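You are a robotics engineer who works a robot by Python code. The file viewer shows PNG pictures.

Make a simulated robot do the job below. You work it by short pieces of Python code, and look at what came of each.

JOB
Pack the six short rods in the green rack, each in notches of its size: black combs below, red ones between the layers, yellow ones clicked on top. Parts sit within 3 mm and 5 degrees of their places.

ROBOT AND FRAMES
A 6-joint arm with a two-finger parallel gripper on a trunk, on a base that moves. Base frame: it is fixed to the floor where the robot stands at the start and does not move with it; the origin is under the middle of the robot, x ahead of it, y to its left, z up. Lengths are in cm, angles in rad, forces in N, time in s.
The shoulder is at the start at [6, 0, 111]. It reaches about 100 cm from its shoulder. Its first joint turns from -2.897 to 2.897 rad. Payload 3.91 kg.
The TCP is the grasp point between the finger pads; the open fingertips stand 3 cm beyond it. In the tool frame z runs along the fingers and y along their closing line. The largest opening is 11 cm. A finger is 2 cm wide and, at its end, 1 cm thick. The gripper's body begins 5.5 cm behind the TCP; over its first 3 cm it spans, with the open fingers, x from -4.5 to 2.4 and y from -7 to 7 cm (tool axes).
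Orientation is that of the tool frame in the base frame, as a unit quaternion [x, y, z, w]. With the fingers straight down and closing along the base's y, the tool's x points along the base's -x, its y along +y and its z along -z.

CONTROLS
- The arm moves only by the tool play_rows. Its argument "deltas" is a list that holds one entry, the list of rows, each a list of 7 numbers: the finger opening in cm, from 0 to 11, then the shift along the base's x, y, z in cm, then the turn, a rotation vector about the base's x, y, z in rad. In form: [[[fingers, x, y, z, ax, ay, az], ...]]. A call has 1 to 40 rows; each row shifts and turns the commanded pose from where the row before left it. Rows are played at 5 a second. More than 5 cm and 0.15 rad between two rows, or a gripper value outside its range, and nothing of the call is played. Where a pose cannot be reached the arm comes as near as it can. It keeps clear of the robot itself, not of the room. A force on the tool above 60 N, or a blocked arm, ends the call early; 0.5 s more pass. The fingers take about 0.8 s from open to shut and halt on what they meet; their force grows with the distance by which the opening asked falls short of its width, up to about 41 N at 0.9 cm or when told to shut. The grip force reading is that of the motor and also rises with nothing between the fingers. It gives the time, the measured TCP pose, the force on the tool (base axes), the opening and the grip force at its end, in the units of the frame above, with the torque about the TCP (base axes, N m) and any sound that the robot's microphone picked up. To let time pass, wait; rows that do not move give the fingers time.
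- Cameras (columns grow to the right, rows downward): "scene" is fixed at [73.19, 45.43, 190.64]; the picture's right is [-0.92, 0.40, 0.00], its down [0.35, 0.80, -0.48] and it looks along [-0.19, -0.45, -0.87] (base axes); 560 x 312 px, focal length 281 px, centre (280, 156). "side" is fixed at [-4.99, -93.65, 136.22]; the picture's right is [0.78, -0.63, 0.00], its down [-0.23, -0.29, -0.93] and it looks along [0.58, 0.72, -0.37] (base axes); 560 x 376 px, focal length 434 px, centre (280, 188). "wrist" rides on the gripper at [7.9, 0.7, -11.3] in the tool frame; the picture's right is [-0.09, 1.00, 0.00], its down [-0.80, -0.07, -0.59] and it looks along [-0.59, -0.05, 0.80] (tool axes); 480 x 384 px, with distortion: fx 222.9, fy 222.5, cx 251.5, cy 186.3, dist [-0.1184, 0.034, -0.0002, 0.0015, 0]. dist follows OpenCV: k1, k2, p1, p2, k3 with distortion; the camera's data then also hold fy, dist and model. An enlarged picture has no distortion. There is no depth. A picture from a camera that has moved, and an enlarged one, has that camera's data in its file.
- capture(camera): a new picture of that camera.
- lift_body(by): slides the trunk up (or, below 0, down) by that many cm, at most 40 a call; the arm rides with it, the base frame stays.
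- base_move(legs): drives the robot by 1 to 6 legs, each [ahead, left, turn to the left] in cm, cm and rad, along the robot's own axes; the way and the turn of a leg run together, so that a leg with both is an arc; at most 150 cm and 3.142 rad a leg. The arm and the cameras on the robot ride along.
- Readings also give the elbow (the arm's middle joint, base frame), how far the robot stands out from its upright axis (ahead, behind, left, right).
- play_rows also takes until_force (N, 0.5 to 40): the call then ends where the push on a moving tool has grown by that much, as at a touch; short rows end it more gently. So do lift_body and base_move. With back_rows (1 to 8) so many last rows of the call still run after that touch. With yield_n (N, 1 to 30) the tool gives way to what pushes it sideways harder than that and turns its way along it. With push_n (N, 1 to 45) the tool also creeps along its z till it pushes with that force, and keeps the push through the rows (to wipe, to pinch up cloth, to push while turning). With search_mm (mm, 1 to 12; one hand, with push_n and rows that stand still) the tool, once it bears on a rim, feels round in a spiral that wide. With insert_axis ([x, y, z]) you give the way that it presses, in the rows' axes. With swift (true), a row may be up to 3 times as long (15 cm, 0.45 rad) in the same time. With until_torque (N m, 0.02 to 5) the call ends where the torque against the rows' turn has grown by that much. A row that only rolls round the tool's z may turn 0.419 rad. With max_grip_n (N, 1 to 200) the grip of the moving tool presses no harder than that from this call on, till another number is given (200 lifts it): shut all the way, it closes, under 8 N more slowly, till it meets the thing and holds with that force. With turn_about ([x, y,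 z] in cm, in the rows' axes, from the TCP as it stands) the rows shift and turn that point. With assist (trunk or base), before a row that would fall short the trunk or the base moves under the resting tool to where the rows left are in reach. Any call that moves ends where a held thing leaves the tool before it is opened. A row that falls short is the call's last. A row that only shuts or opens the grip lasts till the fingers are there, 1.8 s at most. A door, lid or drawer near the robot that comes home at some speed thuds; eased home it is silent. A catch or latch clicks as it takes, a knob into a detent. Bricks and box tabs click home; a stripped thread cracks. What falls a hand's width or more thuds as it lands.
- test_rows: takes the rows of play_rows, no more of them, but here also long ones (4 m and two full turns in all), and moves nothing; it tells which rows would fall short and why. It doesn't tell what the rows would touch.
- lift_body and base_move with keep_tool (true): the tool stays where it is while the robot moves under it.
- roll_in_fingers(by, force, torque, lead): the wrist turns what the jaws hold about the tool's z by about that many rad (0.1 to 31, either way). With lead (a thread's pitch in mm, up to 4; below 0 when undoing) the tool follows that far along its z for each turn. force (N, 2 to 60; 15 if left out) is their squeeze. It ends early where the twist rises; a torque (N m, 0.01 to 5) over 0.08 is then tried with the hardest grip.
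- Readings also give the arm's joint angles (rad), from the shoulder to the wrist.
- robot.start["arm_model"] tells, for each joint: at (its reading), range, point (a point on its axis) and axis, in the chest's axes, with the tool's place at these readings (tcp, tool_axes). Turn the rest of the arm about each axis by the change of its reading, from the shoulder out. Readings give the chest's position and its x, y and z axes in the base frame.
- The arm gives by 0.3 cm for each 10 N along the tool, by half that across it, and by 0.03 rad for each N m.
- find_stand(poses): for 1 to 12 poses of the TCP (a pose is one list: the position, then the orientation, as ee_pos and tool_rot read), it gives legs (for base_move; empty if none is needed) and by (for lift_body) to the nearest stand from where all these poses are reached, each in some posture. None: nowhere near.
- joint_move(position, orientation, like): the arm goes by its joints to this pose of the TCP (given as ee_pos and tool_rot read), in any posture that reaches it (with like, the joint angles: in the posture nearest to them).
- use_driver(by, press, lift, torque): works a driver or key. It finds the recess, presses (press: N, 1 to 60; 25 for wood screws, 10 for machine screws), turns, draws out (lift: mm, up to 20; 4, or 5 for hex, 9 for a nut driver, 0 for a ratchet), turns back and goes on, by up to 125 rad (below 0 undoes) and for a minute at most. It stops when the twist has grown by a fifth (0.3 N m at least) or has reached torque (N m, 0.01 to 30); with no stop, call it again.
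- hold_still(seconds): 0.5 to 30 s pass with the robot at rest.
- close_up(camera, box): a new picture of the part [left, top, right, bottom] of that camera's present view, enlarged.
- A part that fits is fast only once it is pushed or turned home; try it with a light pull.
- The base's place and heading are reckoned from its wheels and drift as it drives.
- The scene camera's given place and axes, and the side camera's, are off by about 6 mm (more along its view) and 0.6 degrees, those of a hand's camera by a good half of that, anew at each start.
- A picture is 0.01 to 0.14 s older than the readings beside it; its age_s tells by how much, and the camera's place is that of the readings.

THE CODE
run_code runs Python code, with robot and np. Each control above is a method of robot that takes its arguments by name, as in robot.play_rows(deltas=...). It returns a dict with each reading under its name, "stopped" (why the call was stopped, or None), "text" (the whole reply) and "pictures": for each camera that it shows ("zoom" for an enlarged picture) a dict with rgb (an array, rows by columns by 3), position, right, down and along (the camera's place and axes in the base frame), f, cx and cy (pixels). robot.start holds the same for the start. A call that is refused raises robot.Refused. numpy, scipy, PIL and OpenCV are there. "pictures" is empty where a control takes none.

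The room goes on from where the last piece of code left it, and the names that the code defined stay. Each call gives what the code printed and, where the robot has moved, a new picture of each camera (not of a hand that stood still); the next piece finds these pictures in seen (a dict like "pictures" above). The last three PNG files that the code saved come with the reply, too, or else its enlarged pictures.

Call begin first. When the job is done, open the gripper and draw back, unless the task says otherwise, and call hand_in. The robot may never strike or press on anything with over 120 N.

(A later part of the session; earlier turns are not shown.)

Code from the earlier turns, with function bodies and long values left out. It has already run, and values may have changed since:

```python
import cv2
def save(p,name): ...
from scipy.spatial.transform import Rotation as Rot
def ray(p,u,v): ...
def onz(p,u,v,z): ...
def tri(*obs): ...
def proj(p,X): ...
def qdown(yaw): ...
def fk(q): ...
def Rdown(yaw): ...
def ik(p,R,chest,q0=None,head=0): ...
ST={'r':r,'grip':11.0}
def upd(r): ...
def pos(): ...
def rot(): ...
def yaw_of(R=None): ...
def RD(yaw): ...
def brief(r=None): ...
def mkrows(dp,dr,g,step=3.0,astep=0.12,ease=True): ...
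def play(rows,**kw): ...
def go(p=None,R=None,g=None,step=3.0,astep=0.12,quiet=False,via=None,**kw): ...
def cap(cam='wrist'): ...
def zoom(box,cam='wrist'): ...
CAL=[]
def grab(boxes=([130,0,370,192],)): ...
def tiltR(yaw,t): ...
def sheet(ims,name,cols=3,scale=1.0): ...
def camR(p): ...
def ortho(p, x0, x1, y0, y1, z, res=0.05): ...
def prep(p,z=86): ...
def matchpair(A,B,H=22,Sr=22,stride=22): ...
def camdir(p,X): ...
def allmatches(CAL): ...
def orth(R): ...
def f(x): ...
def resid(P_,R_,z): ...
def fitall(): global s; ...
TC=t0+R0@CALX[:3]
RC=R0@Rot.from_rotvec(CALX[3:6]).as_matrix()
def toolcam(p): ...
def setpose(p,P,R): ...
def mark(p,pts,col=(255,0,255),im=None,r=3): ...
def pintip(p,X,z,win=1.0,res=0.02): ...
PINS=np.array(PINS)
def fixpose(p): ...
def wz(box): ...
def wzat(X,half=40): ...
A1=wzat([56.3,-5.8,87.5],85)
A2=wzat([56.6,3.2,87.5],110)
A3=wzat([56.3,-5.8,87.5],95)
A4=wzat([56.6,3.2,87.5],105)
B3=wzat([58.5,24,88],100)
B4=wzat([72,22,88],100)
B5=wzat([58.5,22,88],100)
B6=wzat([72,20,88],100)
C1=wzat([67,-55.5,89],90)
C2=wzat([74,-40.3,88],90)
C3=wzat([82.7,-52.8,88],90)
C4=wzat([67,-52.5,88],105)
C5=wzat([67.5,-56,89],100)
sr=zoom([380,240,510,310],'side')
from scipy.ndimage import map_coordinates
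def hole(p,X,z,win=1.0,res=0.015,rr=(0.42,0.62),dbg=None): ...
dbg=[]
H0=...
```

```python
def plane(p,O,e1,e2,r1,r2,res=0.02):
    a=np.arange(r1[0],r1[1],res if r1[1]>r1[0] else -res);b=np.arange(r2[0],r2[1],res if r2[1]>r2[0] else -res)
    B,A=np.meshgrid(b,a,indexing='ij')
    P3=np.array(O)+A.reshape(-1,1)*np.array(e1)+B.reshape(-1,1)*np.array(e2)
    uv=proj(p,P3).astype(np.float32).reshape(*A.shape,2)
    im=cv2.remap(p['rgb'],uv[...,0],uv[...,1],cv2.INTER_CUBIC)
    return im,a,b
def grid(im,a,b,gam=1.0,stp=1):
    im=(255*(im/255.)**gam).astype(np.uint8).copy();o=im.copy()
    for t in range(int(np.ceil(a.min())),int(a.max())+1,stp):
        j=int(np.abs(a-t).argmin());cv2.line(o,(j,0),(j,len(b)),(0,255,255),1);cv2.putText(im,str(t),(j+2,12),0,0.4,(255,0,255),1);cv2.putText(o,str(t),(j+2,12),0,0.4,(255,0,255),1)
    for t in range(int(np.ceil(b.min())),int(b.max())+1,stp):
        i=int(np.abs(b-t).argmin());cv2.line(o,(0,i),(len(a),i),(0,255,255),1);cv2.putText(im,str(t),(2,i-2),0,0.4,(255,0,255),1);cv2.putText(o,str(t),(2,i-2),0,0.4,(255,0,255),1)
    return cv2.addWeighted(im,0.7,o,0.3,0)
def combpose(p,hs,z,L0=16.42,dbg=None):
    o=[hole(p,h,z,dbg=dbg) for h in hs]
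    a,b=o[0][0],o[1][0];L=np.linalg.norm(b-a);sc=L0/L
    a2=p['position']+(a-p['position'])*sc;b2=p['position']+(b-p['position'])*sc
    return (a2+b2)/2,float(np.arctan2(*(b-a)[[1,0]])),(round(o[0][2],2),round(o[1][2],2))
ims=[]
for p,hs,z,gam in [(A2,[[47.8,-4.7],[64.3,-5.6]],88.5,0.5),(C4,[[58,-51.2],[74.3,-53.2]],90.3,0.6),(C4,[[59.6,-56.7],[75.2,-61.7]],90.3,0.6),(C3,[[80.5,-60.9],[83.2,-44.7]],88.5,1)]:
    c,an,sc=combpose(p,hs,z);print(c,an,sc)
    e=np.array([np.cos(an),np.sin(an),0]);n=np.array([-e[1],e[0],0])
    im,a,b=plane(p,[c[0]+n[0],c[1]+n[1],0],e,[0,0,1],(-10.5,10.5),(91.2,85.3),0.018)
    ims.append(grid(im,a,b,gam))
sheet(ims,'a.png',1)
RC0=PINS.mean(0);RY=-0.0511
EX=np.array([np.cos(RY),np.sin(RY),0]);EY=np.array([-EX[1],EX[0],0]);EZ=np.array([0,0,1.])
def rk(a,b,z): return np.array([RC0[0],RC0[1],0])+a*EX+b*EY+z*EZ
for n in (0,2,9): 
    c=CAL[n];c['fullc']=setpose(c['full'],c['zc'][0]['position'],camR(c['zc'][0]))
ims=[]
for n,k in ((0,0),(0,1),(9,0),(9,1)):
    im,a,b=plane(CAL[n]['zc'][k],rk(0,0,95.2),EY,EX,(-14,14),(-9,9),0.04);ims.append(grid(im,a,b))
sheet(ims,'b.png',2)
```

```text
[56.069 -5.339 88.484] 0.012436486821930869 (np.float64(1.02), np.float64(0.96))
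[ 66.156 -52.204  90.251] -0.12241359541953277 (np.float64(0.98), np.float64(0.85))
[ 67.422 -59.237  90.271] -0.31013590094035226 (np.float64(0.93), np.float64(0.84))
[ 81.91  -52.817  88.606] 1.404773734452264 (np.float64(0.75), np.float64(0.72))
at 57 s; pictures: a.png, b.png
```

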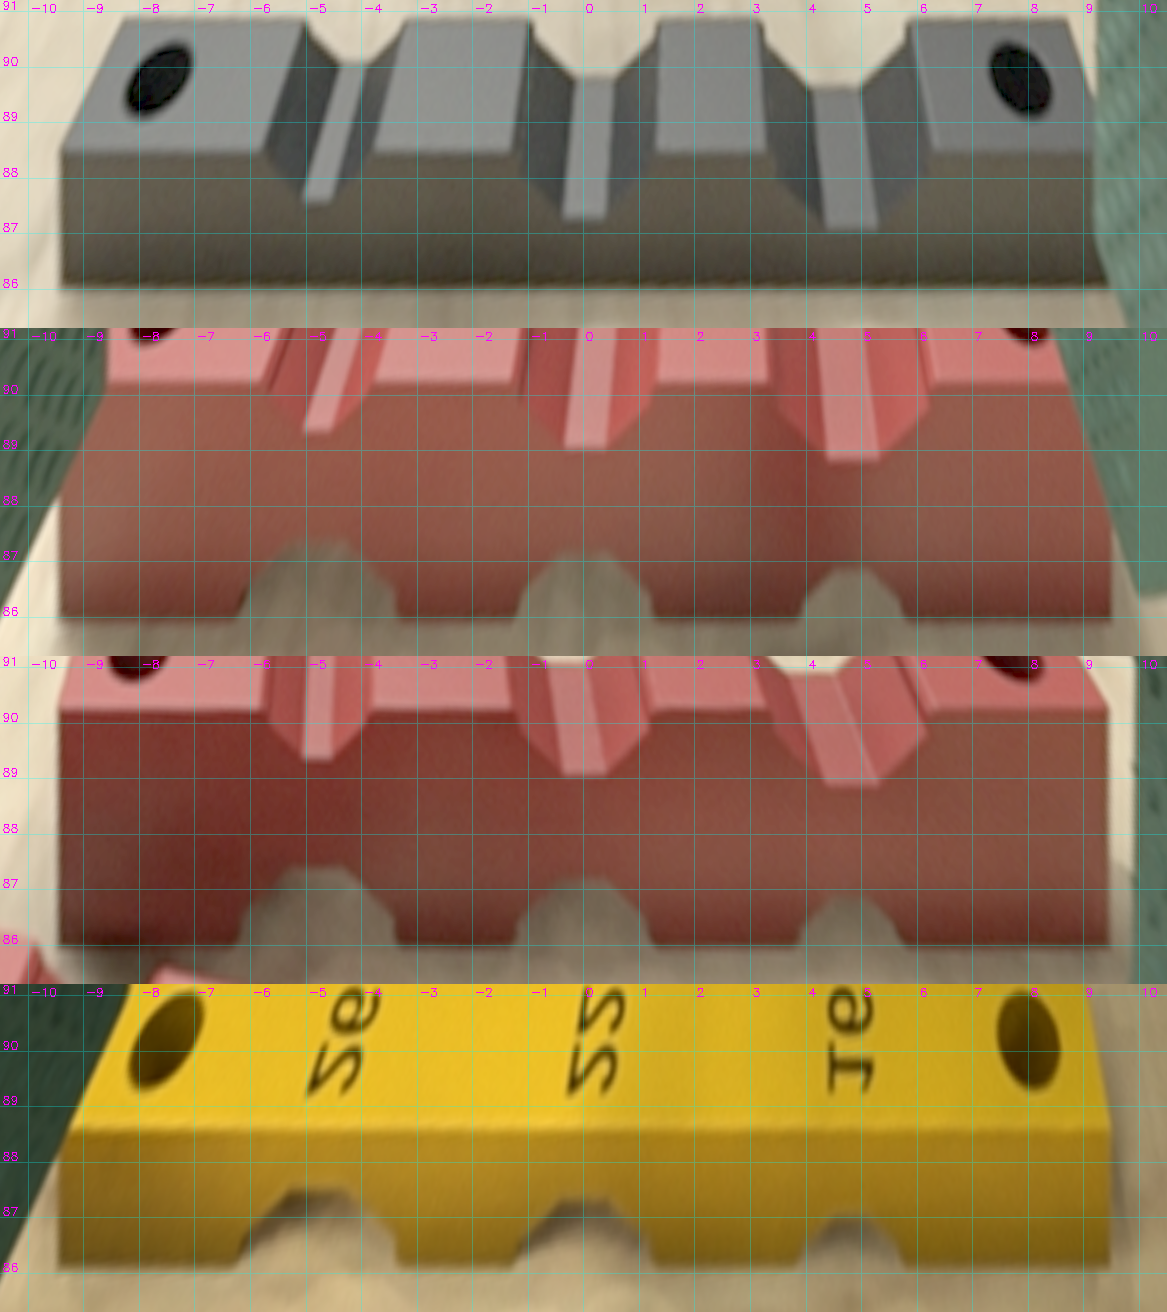

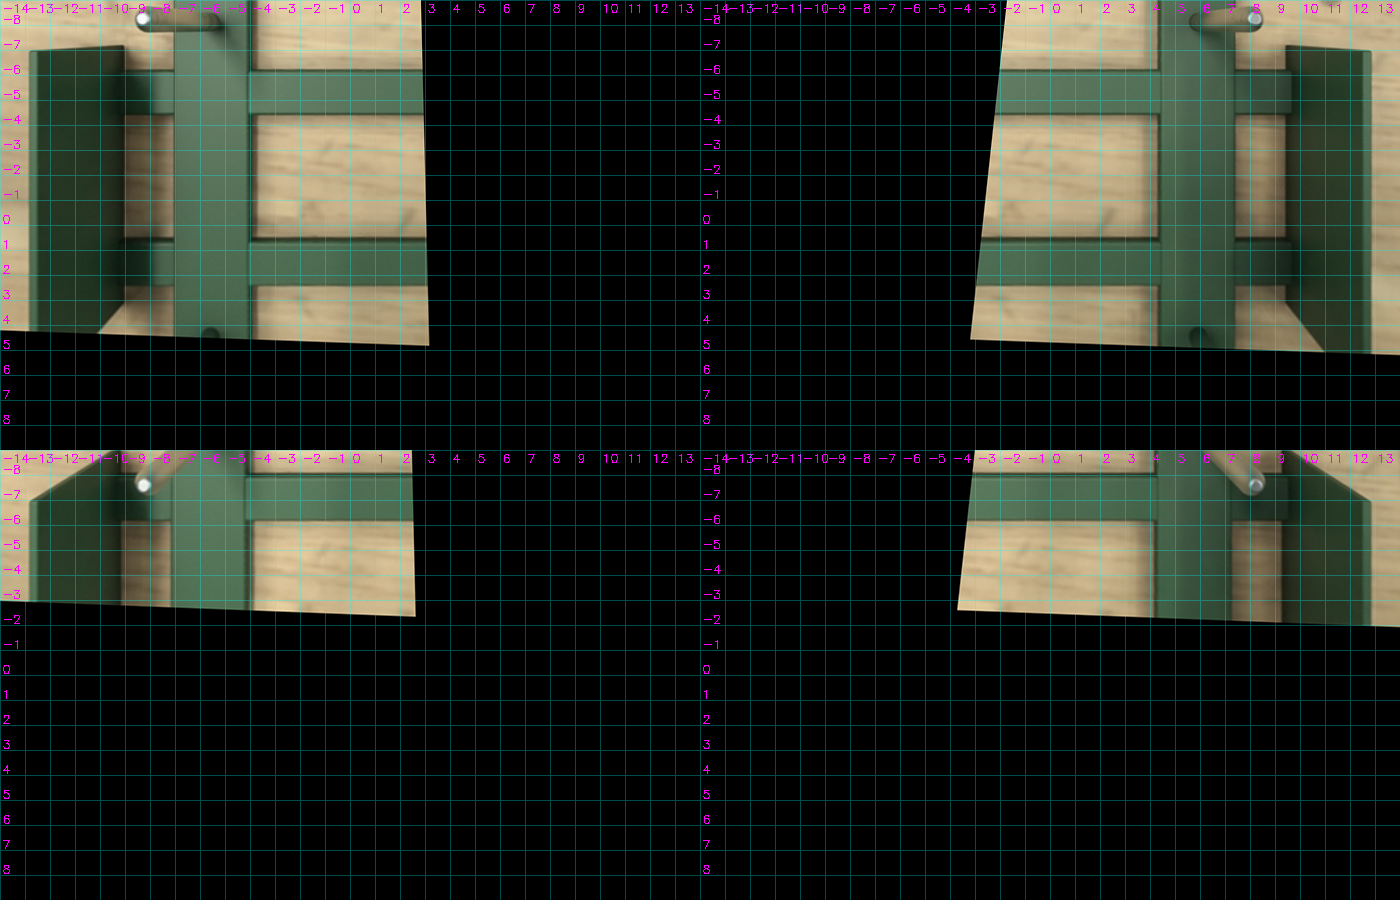

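```python
def cur_yaw():
    q=ST['r']['joint angles'];y0=-q[0]-q[6]+ST['r']['robot x, y, heading'][2];y=yaw_of()
    return y+2*np.pi*np.round((y0-y)/(2*np.pi))
CMD={'p':None}
def est():
    f=fixpose(cap());return f['tcp'],Rot.from_matrix(f['R'])
def mv(p=None,yaw=None,g=None,step=3.0,astep=0.13,quiet=False,**kw):
    if g is not None: ST['grip']=g
    p0,R0_=est()
    dp=np.zeros(3) if p is None else np.array(p,float)-p0
    cy=cur_yaw();cy+=(yaw_of(R0_)-cy+np.pi)%(2*np.pi)-np.pi
    dy=0 if yaw is None else yaw-cy
    rows=mkrows(dp,np.array([0,0,dy]),ST['grip'],step,astep)
    if yaw is not None:
        tilt=(RD(cy)*R0_.inv()).as_rotvec()
        if np.linalg.norm(tilt)>0.012:
            rows=[[ST['grip'],0,0,0,*map(float,tilt)]]+rows
    r=play(rows,**kw)
    if not quiet or r['stopped']: brief(r)
    return r
def rel(dp=(0,0,0),dr=(0,0,0),g=None,step=2.0,astep=0.1,quiet=False,pad=0,**kw):
    if g is not None: ST['grip']=g
    rows=mkrows(np.array(dp,float),np.array(dr,float),ST['grip'],step,astep)+[[ST['grip'],0,0,0,0,0,0]]*pad
    r=play(rows,**kw)
    if not quiet or r['stopped']: brief(r)
    return r
def brief(r=None):
    r=r or ST['r']
    M=Rot.from_quat(r['tool_rot']).as_matrix()
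    print('t',r['time'],'pos',np.array(r['ee_pos']),'yaw %.4f'%np.arctan2(-M[1,0],-M[0,0]),'z-ax',M[:2,2].round(4),'F',r['force'],'T',r['ft_torque'],'w',r['grip_width'],'gf',r['grasp_force'],'stop',r['stopped'])
    ex=[l for l in r['text'].split('\n') if not any(l.startswith(k) for k in ['time','ee_pos','tool_rot','force:','ft_torque','grip_width','grasp_force','joint angles','elbow','trunk travel','robot x','stands out','chest','joints allow'])]
    if ex: print('   ',ex)
def ends(c,an,h=8.21):
    e=np.array([np.cos(an),np.sin(an)]);return [np.array(c[:2])-h*e,np.array(c[:2])+h*e]
def look_comb(c,an,z,dbg=None):
    hs=ends(c,an);H=[]
    for h in hs:
        p=wzat([*h,z],45);o=hole(p,h,z,win=0.8,dbg=dbg);H.append(o)
    a,b=H[0][0],H[1][0];L=np.linalg.norm(b-a);sc=16.42/L
    a2=p['position']+(a-p['position'])*sc;b2=p['position']+(b-p['position'])*sc
    cc=(a2+b2)/2;aa=an+(np.arctan2(*(b-a)[[1,0]])-an+np.pi)%(2*np.pi)-np.pi
    print('comb c',cc,'ang %.4f'%aa,'scores %.2f %.2f'%(H[0][2],H[1][2]),'tcp',p['tcp'],'rel(tool)',p['R'].T@(cc-p['tcp']),'dyaw %.4f'%((aa-yaw_of(Rot.from_matrix(p['R']))+np.pi)%(2*np.pi)-np.pi))
    return cc,aa
mv([62,-30,112],0.3,g=5.0)
mv([56.07,-5.34,108],np.pi+0.0124)
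mv([56.07,-5.34,98],np.pi+0.0124)
dbg=[];cb,ab=look_comb([56.07,-5.34],np.pi+0.0124,88.48,dbg);sheet(dbg,'a.png',2)
print(ST['r']['joint angles'])
```

```text
t 61.4 pos [ 61.72 -29.96 111.88] yaw 0.3053 z-ax [0.006 0.003] F [-0.4, -0.4, -0.2] T [0.04, 0.0, 0.0] w 5.0 gf 0.1 stop None
t 67.0 pos [ 56.07  -5.51 107.98] yaw -3.1336 z-ax [-0.01  -0.006] F [-0.7, -0.4, -0.7] T [0.01, 0.01, 0.0] w 5.0 gf 0.2 stop None
t 68.5 pos [56.1  -5.5  98.16] yaw -3.1257 z-ax [-0.012 -0.01 ] F [-0.1, 0.0, 0.2] T [-0.02, -0.01, 0.01] w 5.0 gf 0.0 stop None
comb c [56.088 -5.555 88.73 ] ang 3.1495 scores 0.89 1.19 tcp [56.229 -5.451 98.169] rel(tool) [-0.019  0.017  9.44 ] dyaw -0.0082
[-0.389, 0.723, 0.0, 1.588, -0.005, 0.845, -2.765]
at 68 s; pictures: scene, wrist, side, a.png
```

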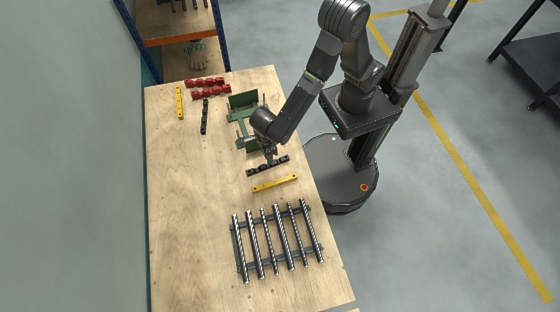

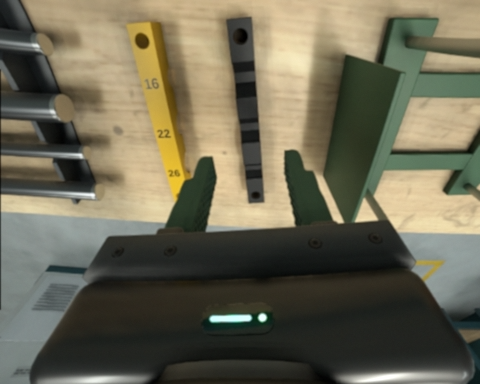

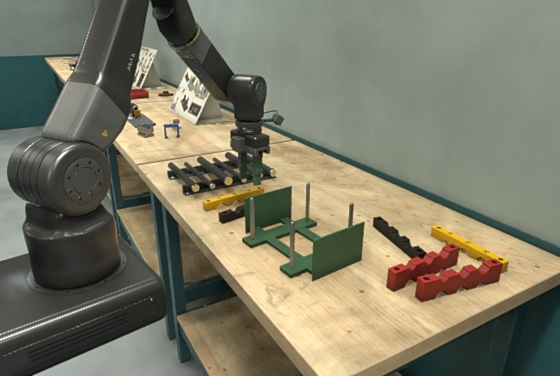

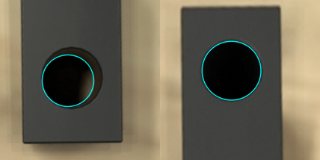

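```python
from scipy.optimize import minimize
def hole(p,X,z,win=0.8,res=0.015,rr=(0.55,0.61),dbg=None):
    W=win+0.9
    a,m=ortho(p,X[0]-W,X[0]+W,X[1]-W,X[1]+W,z,res)
    g=cv2.GaussianBlur(np.log(a.astype(np.float32)[...,:2].mean(2)+12),(0,0),1.2)
    th=np.linspace(0,2*np.pi,64,endpoint=False);c_,s_=np.cos(th),np.sin(th)
    def score(ci,cj,r):
        ci=np.asarray(ci)[...,None];cj=np.asarray(cj)[...,None]
        o=map_coordinates(g,[ci+(r+2.5)*c_,cj+(r+2.5)*s_],order=1);i=map_coordinates(g,[ci+(r-2.5)*c_,cj+(r-2.5)*s_],order=1)
        d=np.clip(o-i,0,None)
        return np.log(d+0.02).mean(-1)-np.log(0.02)
    n=a.shape[0];cs=np.arange(n/2-win/res,n/2+win/res,2);CI,CJ=np.meshgrid(cs,cs,indexing='ij')
    best=(-1,)
    for r in np.arange(rr[0],rr[1],0.025)/res:
        sc=score(CI,CJ,r);k=np.unravel_index(sc.argmax(),sc.shape)
        if sc[k]>best[0]: best=(sc[k],CI[k],CJ[k],r)
    o=minimize(lambda x:-score(x[0],x[1],x[2])+max(0,rr[0]/res-1-x[2]),best[1:],method='Nelder-Mead',options=dict(initial_simplex=np.array(best[1:])+np.r_[np.zeros((1,3)),1*np.eye(3)]))
    ci,cj,r=o.x
    if dbg is not None:
        b=(255*(a/255.)**0.6).astype(np.uint8);cv2.circle(b,(int(cj*16),int(ci*16)),int(r*16),(0,255,255),1,cv2.LINE_AA,4);dbg.append(b)
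    return np.array([X[0]-W+ci*res,X[1]-W+cj*res,z]),r*res,-o.fun
def mv(p=None,yaw=None,g=None,step=3.0,astep=0.13,quiet=False,**kw):
    if g is not None: ST['grip']=g
    p0,R0_=est()
    dp=np.zeros(3) if p is None else np.array(p,float)-p0
    cy=cur_yaw();cy+=(yaw_of(R0_)-cy+np.pi)%(2*np.pi)-np.pi
    dy=0 if yaw is None else yaw-cy
    rows=mkrows(dp,np.array([0,0,dy]),ST['grip'],step,astep)
    if yaw is not None:
        tilt=(RD(cy)*R0_.inv()).as_rotvec()
        rv=(Rot.from_rotvec(rows[0][4:])*Rot.from_rotvec(tilt)).as_rotvec()
        rows[0][4:]=[float(x) for x in rv]
    r=play(rows,**kw)
    if not quiet or r['stopped']: brief(r)
    return r
for i in range(3):
    mv([56.07,-5.45,98-i*1.0],np.pi+0.010)
    dbg=[];cb,ab=look_comb([56.07,-5.45],np.pi+0.010,88.5,dbg)
sheet(dbg,'a.png',2)
```

```text
t 69.2 pos [56.2  -5.43 97.72] yaw -3.1356 z-ax [-0.     0.004] F [1.0, 0.1, 0.4] T [0.02, 0.02, 0.0] w 5.0 gf 0.1 stop None
comb c [56.152 -5.369 88.498] ang 3.1540 scores 3.54 4.18 tcp [56.221 -5.427 97.799] rel(tool) [-0.08  -0.018  9.301] dyaw 0.0064
t 69.7 pos [55.78 -5.42 97.03] yaw -3.1356 z-ax [-0.     0.004] F [-0.1, 0.8, 0.5] T [-0.01, -0.01, 0.03] w 5.0 gf 0.1 stop None
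comb c [56.017 -5.311 88.509] ang 3.1545 scores 3.62 4.17 tcp [55.797 -5.422 96.997] rel(tool) [ 0.213 -0.078  8.488] dyaw 0.0065
t 70.4 pos [55.99 -5.37 96.05] yaw -3.1236 z-ax [-0.004 -0.004] F [-0.9, -0.3, -0.2] T [0.01, -0.05, 0.01] w 5.0 gf 0.0 stop None
comb c [56.061 -5.293 88.538] ang 3.1559 scores 3.52 4.17 tcp [56.025 -5.301 96.067] rel(tool) [ 0.062 -0.04   7.528] dyaw -0.0024
at 70 s; pictures: scene, wrist, side, a.png
```

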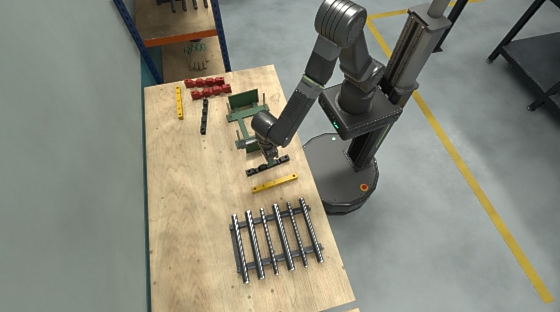

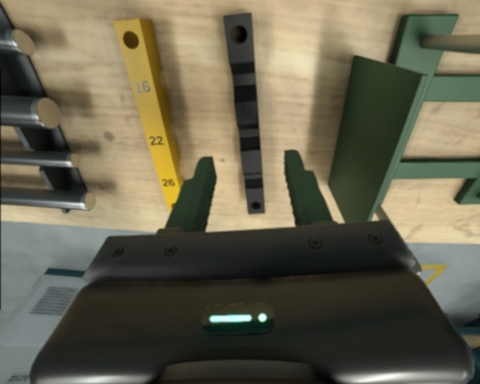

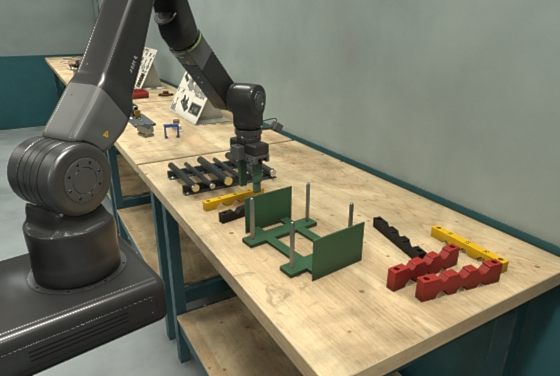

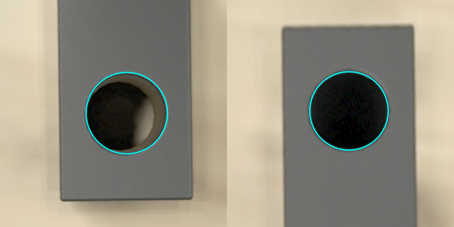

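```python
p_,R_=est();CMD=dict(p=p_,R=R_);LOG=[]
def play(rows,blend=0.3,**kw):
    r=None
    for i in range(0,len(rows),40):
        ch=rows[i:i+40]
        r=upd(robot.play_rows(deltas=[ch],**kw))
        if r['stopped']: break
        for w in ch:
            CMD['p']=CMD['p']+np.array(w[1:4]);CMD['R']=Rot.from_rotvec(w[4:])*CMD['R']
    p,R=est()
    if r['stopped'] or any(k in kw for k in('push_n','yield_n','turn_about')): CMD['p'],CMD['R']=p,R
    else:
        e=p-CMD['p'];er=(R*CMD['R'].inv()).as_rotvec();LOG.append(np.r_[e,er*100])
        if np.linalg.norm(e)>0.7: print('   ! off by',e);blend=1
        CMD['p']=CMD['p']+blend*e;CMD['R']=Rot.from_rotvec(blend*er)*CMD['R']
    return r
def mv(p=None,yaw=None,g=None,step=3.0,astep=0.13,quiet=False,pad=0,tilt=(0,0,0),**kw):
    if g is not None: ST['grip']=g
    p0,R0_=CMD['p'],CMD['R']
    dp=np.zeros(3) if p is None else np.array(p,float)-p0
    cy=cur_yaw();cy+=(yaw_of(R0_)-cy+np.pi)%(2*np.pi)-np.pi
    dy=0 if yaw is None else yaw-cy
    rows=mkrows(dp,np.array([0,0,dy]),ST['grip'],step,astep)
    if yaw is not None:
        tl=(RD(cy)*Rot.from_rotvec(tilt)*R0_.inv()).as_rotvec()
        rv=(Rot.from_rotvec(rows[0][4:])*Rot.from_rotvec(tl)).as_rotvec()
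        rows[0][4:]=[float(x) for x in rv]
    r=play(rows+[[ST['grip'],0,0,0,0,0,0]]*pad,**kw)
    if not quiet or r['stopped']: brief(r)
    return r
def grip(g,n=3,**kw):
    ST['grip']=g;r=play([[float(g),0,0,0,0,0,0]]*n,blend=0,**kw);brief(r);return r
mv([56.08,-5.32,92],np.pi+0.013,g=4.5)
mv([56.08,-5.32,89.45],np.pi+0.013,until_force=6,step=1)
print(est()[0],np.array(LOG))
sheet([zoom([170,0,330,128]),zoom([190,110,320,230]),zoom([200,160,300,230],'side')],'a.png',3)
```

```text
t 71.3 pos [55.98 -5.56 91.92] yaw -3.1256 z-ax [ 0.006 -0.002] F [-0.7, -0.7, 0.6] T [0.01, -0.01, -0.01] w 4.5 gf 0.0 stop None
t 72.7 pos [56.03 -5.52 89.42] yaw -3.1356 z-ax [ 0.008 -0.002] F [0.6, 0.1, -0.1] T [0.03, 0.01, -0.06] w 4.5 gf 0.1 stop None
[56.143 -5.482 89.403] [[-0.002 -0.147 -0.082 -0.228 -0.722  0.31 ]
 [ 0.063 -0.162 -0.047 -0.227 -0.766 -0.579]]
at 73 s; pictures: scene, wrist, side, a.png
```

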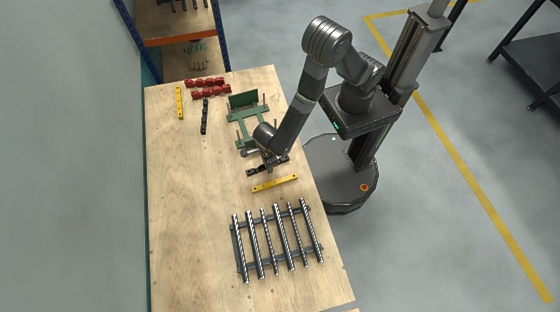

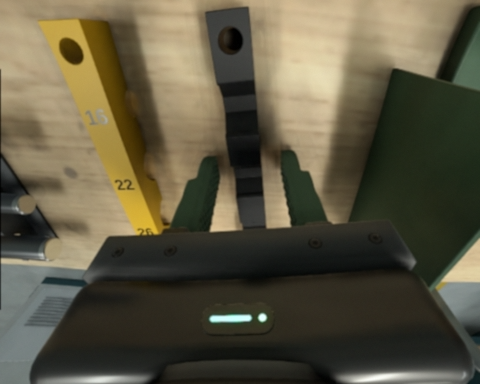

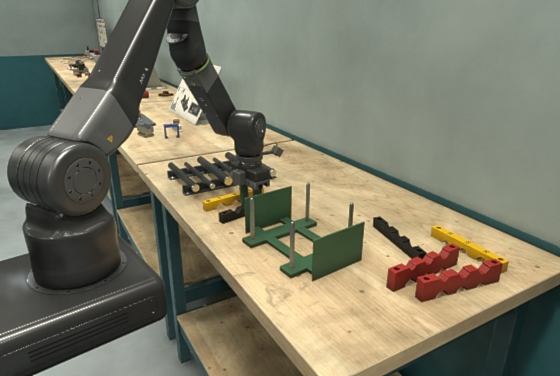

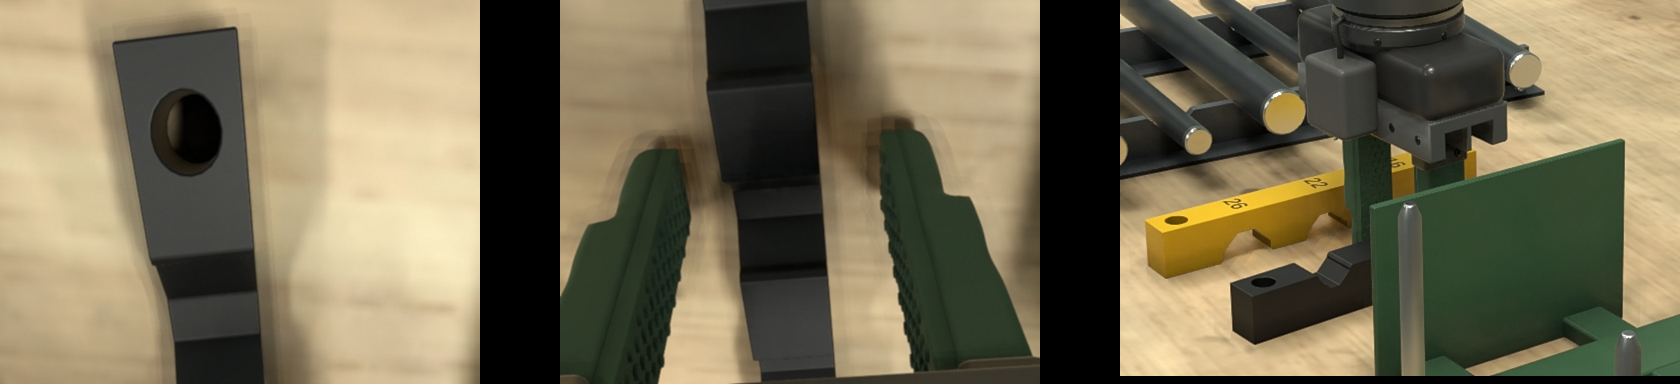

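```python
rel([0,0.12,0],quiet=True)
grip(1.9,2,max_grip_n=200);grip(0,3)
gp,gR=est();print('grasp',gp)
def inhand(ztop,dbg=None):
    # near hole of the held comb, in tool axes (mirrored so that z is up)
    p=toolcam(zoom([185,5,280,81]))
    F=np.diag([-1,1,-1.]);q=setpose(p,F@TC,F@RC)
    o=hole(q,[-8.21,0],ztop,win=0.6,dbg=dbg)
    print('in hand: hole',F@o[0],'r %.3f sc %.2f'%o[1:]);return F@o[0],q
dbg=[];h0,_=inhand(88.5-gp[2],dbg)
rel([0,0,3],step=1);h1,_=inhand(88.5-gp[2],dbg)
mv([56.08,-5.32,106],np.pi+0.013);h2,q=inhand(88.5-gp[2],dbg)
sheet(dbg,'a.png',3)
```

```text
t 74.6 pos [56.11 -5.34 89.41] yaw -3.1336 z-ax [ 0.006 -0.002] F [-0.1, -0.4, -0.5] T [-0.03, -0.03, 0.01] w 1.99 gf 2.9 stop None
    ['mean force: [0.12, 0.16, 0.16]']
t 75.8 pos [56.16 -5.32 89.41] yaw -3.1336 z-ax [ 0.004 -0.002] F [-0.2, -0.2, 0.0] T [-0.01, -0.02, 0.0] w 1.96 gf 39.3 stop None
    ['mean force: [-0.06, 0.01, -0.07]']
grasp [56.139 -5.344 89.38 ]
in hand: hole [ 8.094 -0.017  0.88 ] r 0.614 sc 3.67
t 77.0 pos [55.94 -5.27 92.28] yaw -3.1336 z-ax [ 0.004 -0.002] F [-0.9, 0.1, -1.1] T [-0.02, -0.01, -0.01] w 1.96 gf 39.6 stop None
in hand: hole [8.111 0.01  0.88 ] r 0.643 sc 2.73
t 78.8 pos [ 56.22  -5.37 105.89] yaw -3.1256 z-ax [-0.002  0.002] F [0.2, 0.6, -0.5] T [0.0, 0.0, 0.01] w 1.96 gf 39.5 stop None
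in hand: hole [ 8.837 -0.431  0.88 ] r 0.605 sc 1.51
at 79 s; pictures: scene, wrist, side, a.png
```

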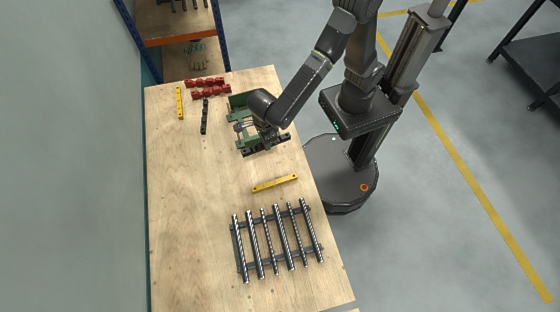

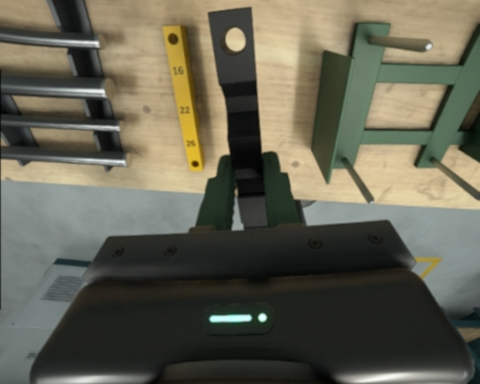

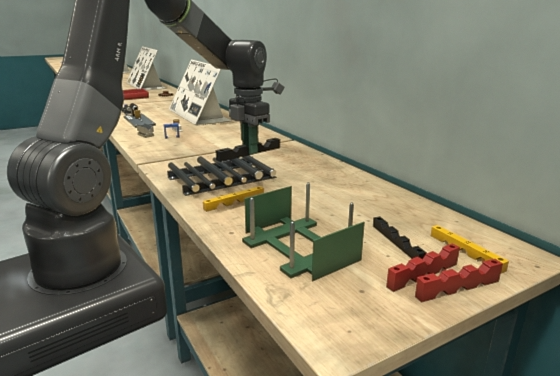

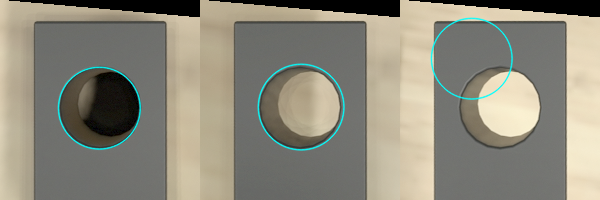

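```python
HX=8.095;ZT=0.88;CH=2.45
def seat_xy(row): return rk(0,row*7.533,0)+(HX-8.21)*EX
t=seat_xy(1)
mv([t[0],t[1],106],RY)
mv([t[0],t[1],101.8],RY,step=1.5)
def pinview(name='a.png',k=2):
    p=wz([195,5,275,69])
    ims=[mark(p,[PINS[k]],r=4)]
    X=pintip(p,PINS[k],PINS[k][2],win=0.5,res=0.01)
    hw=p['tcp']+p['R']@np.array([HX,0,ZT+CH])
    print('tcp',p['tcp'],'hole bottom',hw,'pin seen',X, 'pin-hole',None if X is None else (X-hw))
    im,a,b=plane(p,[*hw[:2],PINS[k][2]],EY,EX,(-1.5,1.5),(-1.2,1.2),0.00625);ims.append(grid(im,a,b))
    return ims
ims=pinview()
ims.append(zoom([235,165,330,225],'side'))
sheet(ims,'a.png',3)
```

```text
t 84.9 pos [ 54.77 -19.7  106.07] yaw -0.0520 z-ax [-0.002 -0.002] F [-0.1, 0.4, -1.5] T [0.0, -0.02, -0.02] w 1.96 gf 39.3 stop None
t 85.9 pos [ 54.89 -19.69 101.83] yaw -0.0520 z-ax [-0.002 -0.002] F [-0.4, -0.1, -1.0] T [-0.01, -0.02, 0.02] w 1.96 gf 39.3 stop None
tcp [ 54.95  -19.605 101.839] hole bottom [ 46.858 -19.189  98.525] pin seen [ 46.246 -18.791  97.393] pin-hole [-0.613  0.398 -1.132]
at 86 s; pictures: scene, wrist, side, a.png
```

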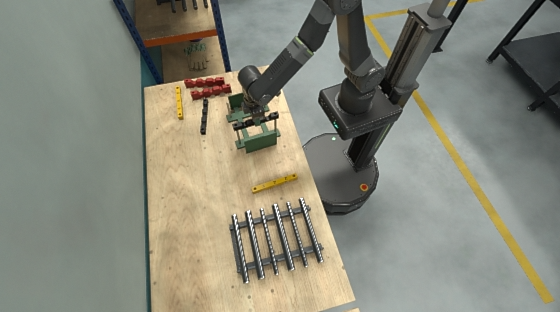

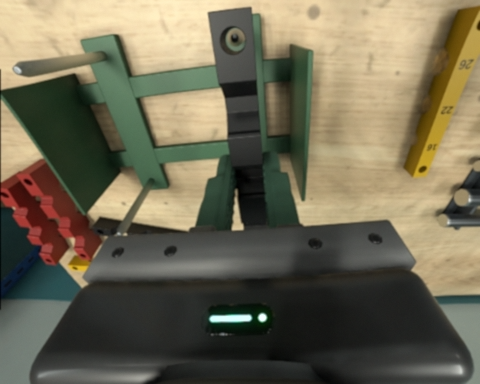

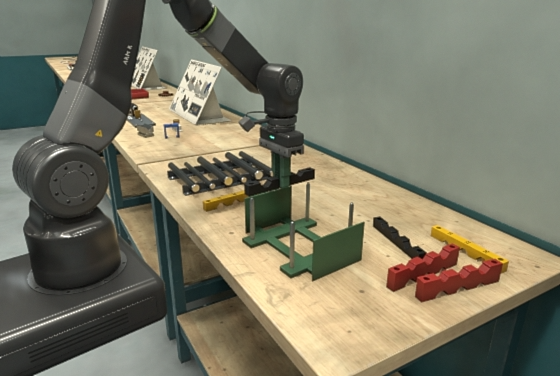

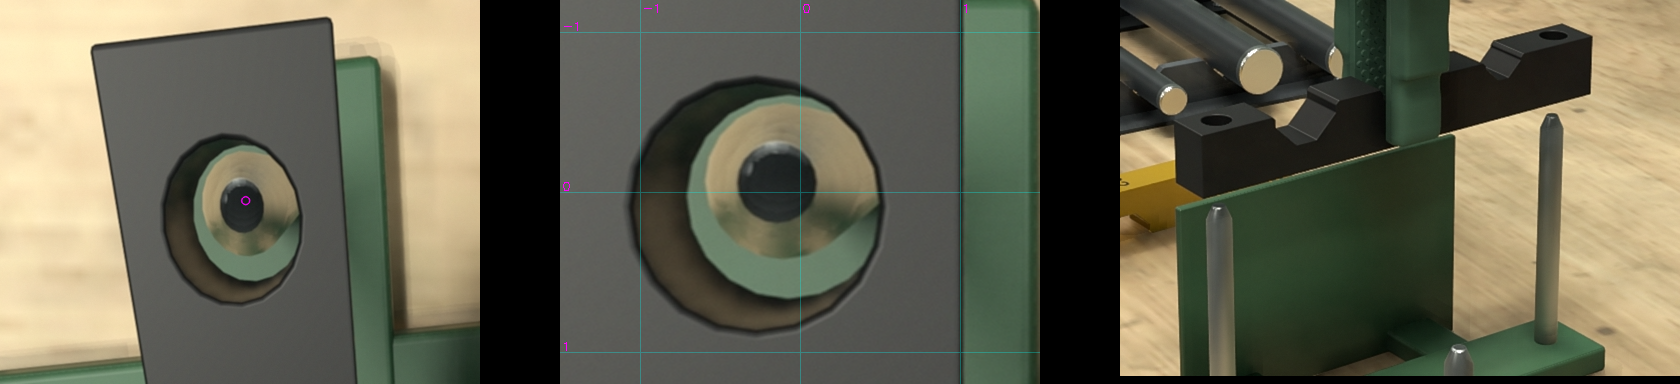

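```python
rel(-0.04*EX-0.08*EY+np.array([0,0,-0.5]),quiet=True)
rel([0,0,-2.6],step=0.5,until_force=8,pad=2)
ims=pinview();ims.append(zoom([235,165,330,225],'side'))
sheet(ims,'a.png',3)
```

```text
t 88.4 pos [ 54.78 -19.67  98.88] yaw -0.0520 z-ax [-0.004 -0.002] F [-0.3, -0.6, -1.3] T [0.02, 0.03, 0.02] w 1.96 gf 39.6 stop None
    ['mean force: [0.18, -0.52, -0.84]']
tcp [ 54.857 -19.651  98.785] hole bottom [ 46.76  -19.24   95.484] pin seen [ 46.766 -19.271  97.393] pin-hole [ 0.005 -0.03   1.909]
at 88 s; pictures: scene, wrist, side, a.png
```

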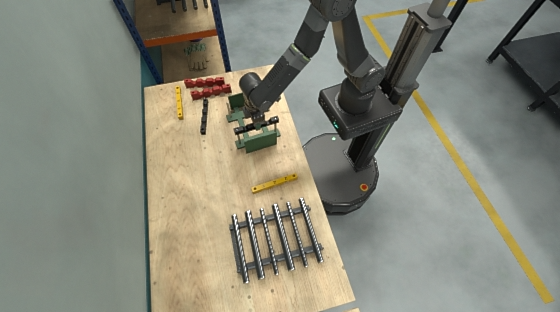

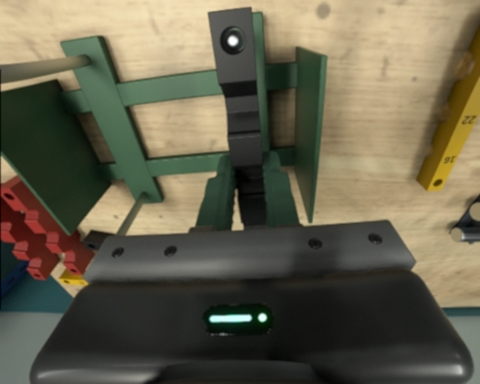

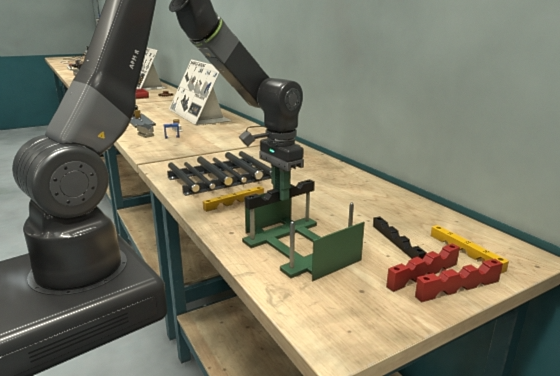

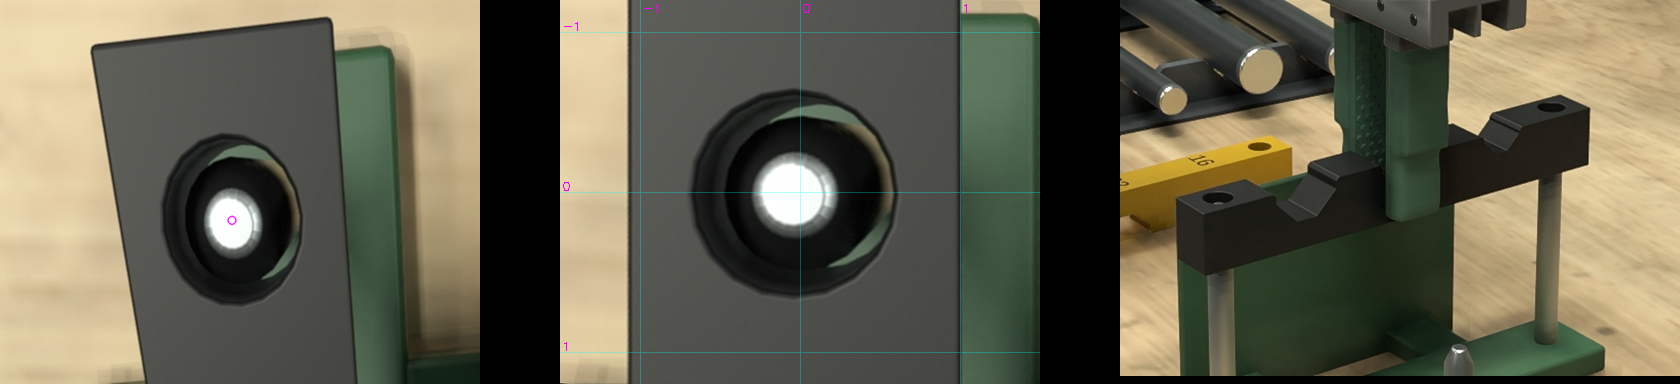

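```python
rel([0,0,-7.2],step=0.5,until_force=8,pad=2)
sheet([zoom([235,165,330,235],'side'),zoom([225,100,300,160],'scene')],'a.png',2)
```

```text
t 92.2 pos [ 54.86 -19.7   91.5 ] yaw -0.0520 z-ax [-0.002 -0.002] F [0.4, 0.0, -1.8] T [0.01, 0.0, 0.0] w 1.96 gf 39.7 stop None
    ['mean force: [-0.08, 0.18, -0.72]']
at 92 s; pictures: scene, wrist, side, a.png
```

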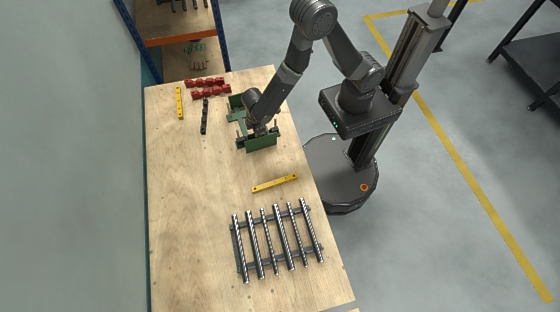

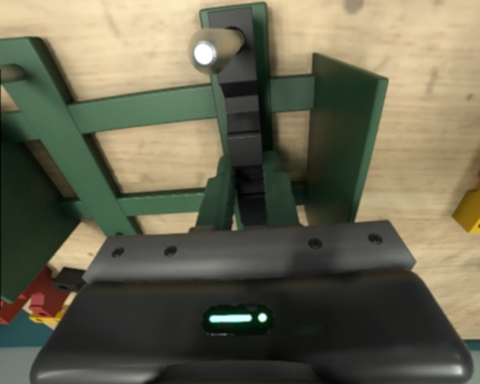

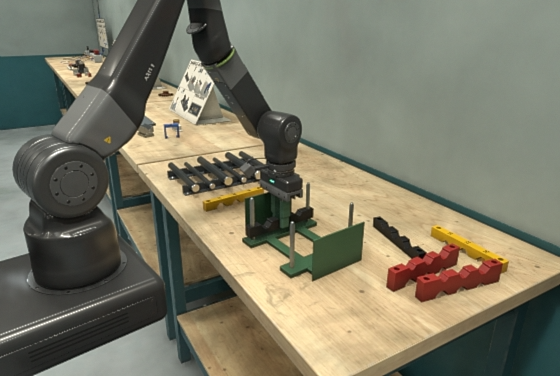

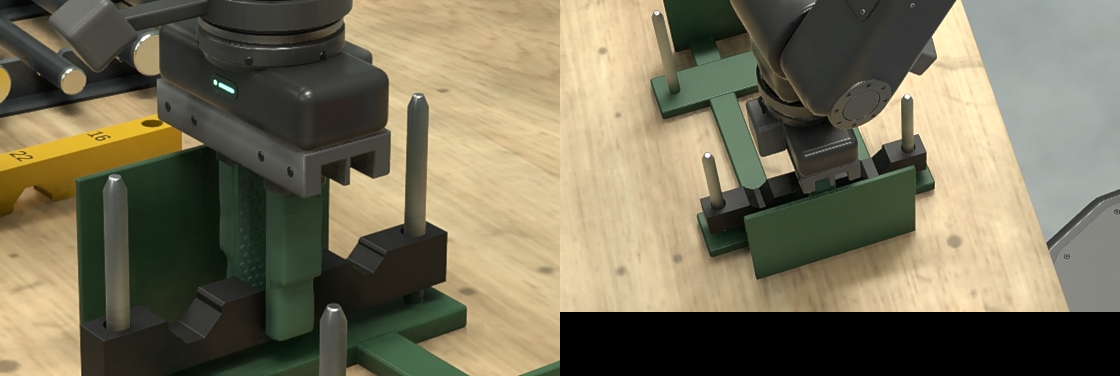

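```python
rel([0,0,-1.5],step=0.15,until_force=4)
print(est()[0])
sheet([zoom([235,175,330,255],'side'),zoom([225,100,300,160],'scene')],'a.png',2)
```

```text
t 94.5 pos [ 54.81 -19.78  90.6 ] yaw -0.0520 z-ax [-0.004 -0.002] F [-0.5, 0.3, -0.9] T [0.0, 0.01, 0.0] w 1.96 gf 39.3 stop stopped in row 9: the force on the tool changed by as much as was asked; the commanded pose now lies on the row's line, as far along as the tool got
    ["stopped in row 9: the force on the tool changed by as much as was asked; the commanded pose now lies on the row's line, as far along as the tool got"]
[ 54.853 -19.706  90.624]
at 95 s; pictures: scene, wrist, side, a.png
```

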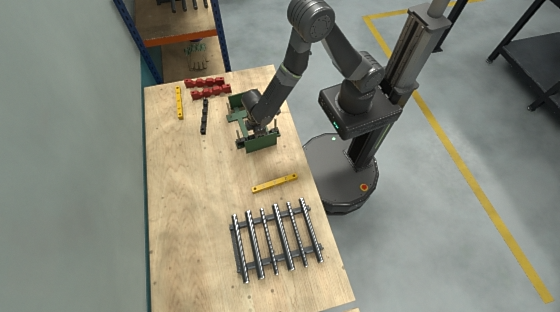

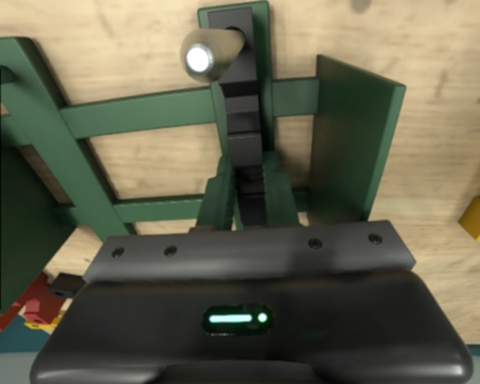

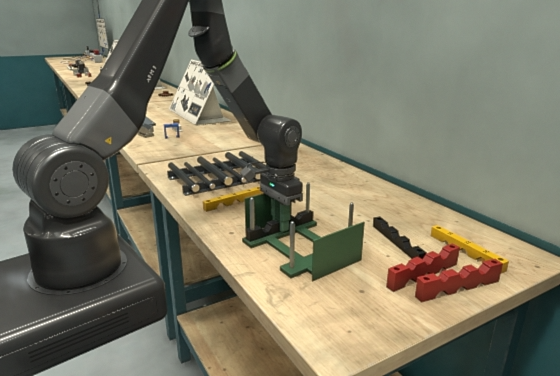

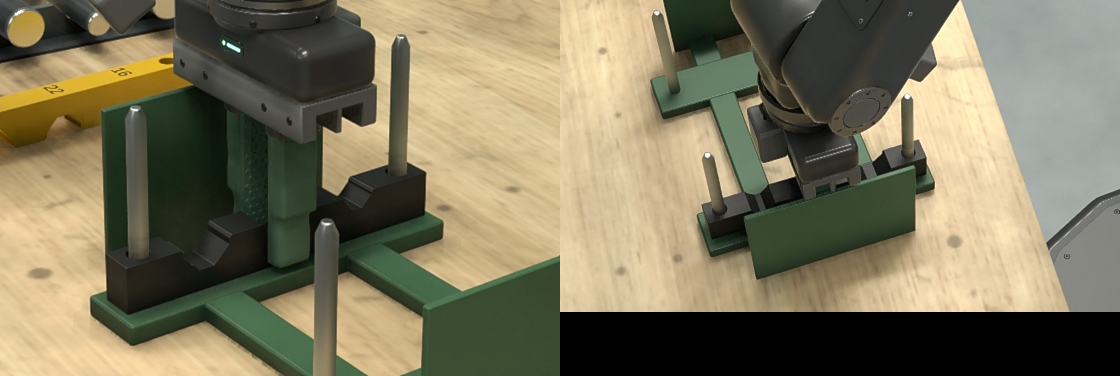

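```python
grip(3.6,3)
rel([0,0,14],step=2.5)
mv([73.27,-40.4,105],1.2248,g=4.5)
mv([73.27,-40.4,97],1.2248)
dbg=[];cb,ab=look_comb([73.27,-40.4],1.2248,88.5,dbg);sheet(dbg+[zoom([235,175,330,255],'side')],'a.png',3)
```

```text
t 95.7 pos [ 54.77 -19.79  90.56] yaw -0.0520 z-ax [-0.004 -0.002] F [-0.1, -0.2, -0.8] T [-0.01, 0.01, -0.02] w 3.54 gf 0.1 stop None
    ['mean force: [0.22, 0.01, -0.63]']
t 97.6 pos [ 54.83 -19.64 104.58] yaw -0.0520 z-ax [-0.004 -0.002] F [-0.5, -1.1, -0.4] T [0.0, 0.0, 0.02] w 3.54 gf 0.1 stop None
t 100.9 pos [ 73.36 -40.41 105.03] yaw 1.2270 z-ax [0.003 0.007] F [1.3, 0.3, -0.4] T [-0.01, -0.03, 0.03] w 4.44 gf 0.0 stop None
t 102.2 pos [ 73.03 -40.52  97.02] yaw 1.2270 z-ax [0.003 0.007] F [0.6, -0.2, -0.5] T [-0.01, -0.02, 0.01] w 4.44 gf 0.0 stop None
comb c [ 73.242 -40.367  88.669] ang 1.2258 scores 3.53 3.96 tcp [ 73.063 -40.526  97.084] rel(tool) [-0.16  -0.123  8.416] dyaw -0.0003
at 102 s; pictures: scene, wrist, side, a.png
```

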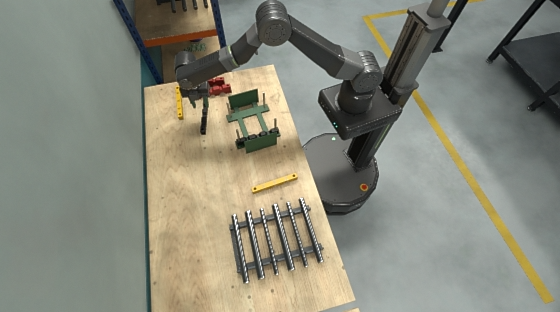

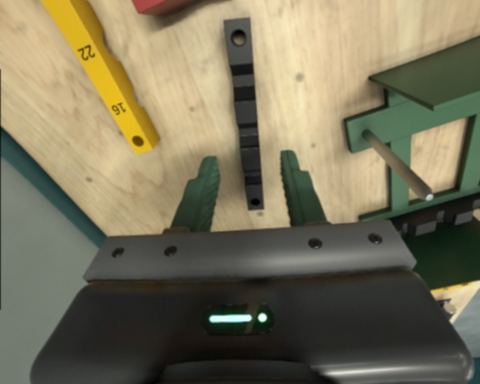

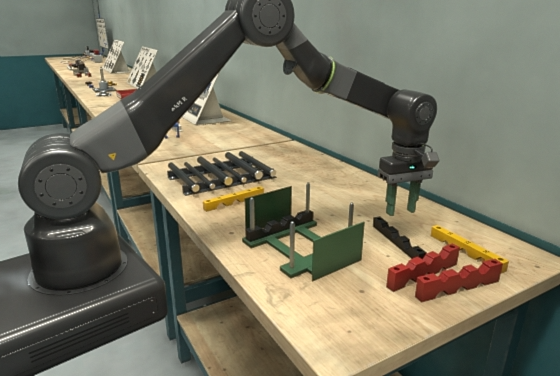

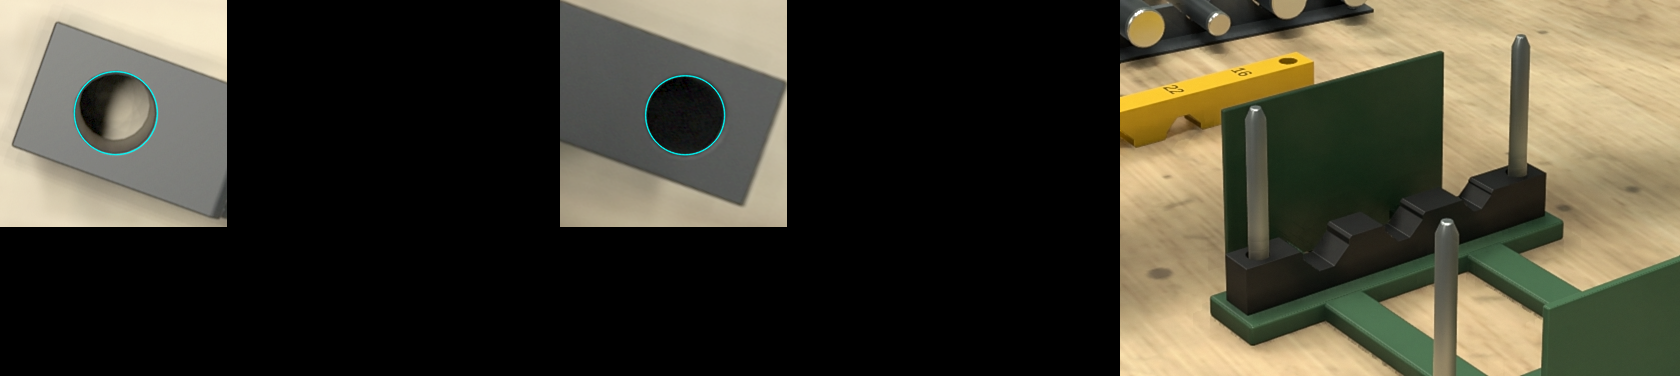

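```python
def settle(p,yaw,tol=0.1,atol=0.006,n=3):
    for i in range(n):
        q,R=est();e=np.array(p)-q;er=(RD(yaw)*R.inv()).as_rotvec()
        if np.abs(e).max()<tol and np.abs(er).max()<atol: break
        r=play([[ST['grip'],*map(float,0.7*e),*map(float,0.7*er)]],blend=0.5)
    q,R=est();print('  settled err',q-np.array(p),(R*RD(yaw).inv()).as_rotvec().round(4))
def pick_comb(c,yaw,ztop,zt):
    global HX,HY,ZT
    mv([c[0],c[1],zt+2.5],yaw,quiet=True)
    r=mv([c[0],c[1],zt],yaw,until_force=6,step=1)
    assert not r['stopped']
    settle([c[0],c[1],zt],yaw,0.13,0.007)
    grip(1.9,2);grip(0,3)
    gp,gR=est();print('grasp',gp)
    dbg=[];h,_=inhand(ztop-gp[2],dbg);HX,HY,ZT=h
    rel([0,0,3],step=1)
    _,q=inhand(ztop-gp[2],dbg)
    return dbg
dbg=pick_comb([73.25,-40.38],1.2255,88.55,89.45)
mv([73.25,-40.38,106],1.2255)
t=seat_xy(-1)
mv([t[0],t[1],106],RY)
mv([t[0],t[1],101.6],RY,step=1.5)
ims=pinview(k=0);ims.append(zoom([265,185,375,260],'side'))
sheet(ims+dbg,'a.png',3)
```

```text
t 104.4 pos [ 73.43 -40.23  89.42] yaw 1.2270 z-ax [-0.     0.007] F [0.9, -0.2, -0.4] T [-0.02, 0.0, 0.0] w 4.44 gf 0.0 stop None
  settled err [0.008 0.105 0.042] [-0.004 -0.001 -0.001]
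t 106.7 pos [ 73.14 -40.32  89.4 ] yaw 1.2254 z-ax [ 0.001 -0.004] F [-0.1, 0.4, 0.4] T [0.01, 0.03, -0.01] w 1.98 gf 5.4 stop None
    ['mean force: [0.01, -0.18, 0.01]']
t 107.9 pos [ 73.1  -40.35  89.4 ] yaw 1.2254 z-ax [ 0.001 -0.004] F [-0.6, 0.6, 0.5] T [0.1, -0.06, 0.0] w 1.97 gf 39.8 stop None
    ['mean force: [-0.27, 0.16, 0.26]']
grasp [ 73.189 -40.334  89.466]
in hand: hole [8.209 0.009 0.916] r 0.632 sc 3.48
t 109.0 pos [ 73.03 -40.37  92.27] yaw 1.2254 z-ax [-0.002 -0.001] F [0.0, -0.1, -0.6] T [0.01, 0.0, -0.01] w 1.97 gf 39.4 stop None
in hand: hole [8.217 0.022 0.916] r 0.641 sc 3.29
t 110.8 pos [ 72.94 -40.44 105.99] yaw 1.2254 z-ax [-0.002 -0.001] F [0.4, 0.2, -0.5] T [0.0, 0.0, 0.0] w 1.97 gf 39.5 stop None
t 113.6 pos [ 54.16 -34.59 106.2 ] yaw -0.0480 z-ax [ 0.002 -0.002] F [0.9, 0.4, -1.3] T [0.0, -0.02, -0.01] w 1.97 gf 39.3 stop None
t 114.6 pos [ 54.2  -34.82 101.56] yaw -0.0460 z-ax [ 0.002 -0.002] F [-0.7, -0.6, -0.8] T [0.03, 0.01, -0.02] w 1.97 gf 40.0 stop None
tcp [ 54.27  -34.659 101.559] hole bottom [ 46.078 -34.281  98.173] pin seen [ 45.478 -33.842  97.404] pin-hole [-0.6    0.439 -0.769]
at 115 s; pictures: scene, wrist, side, a.png
```

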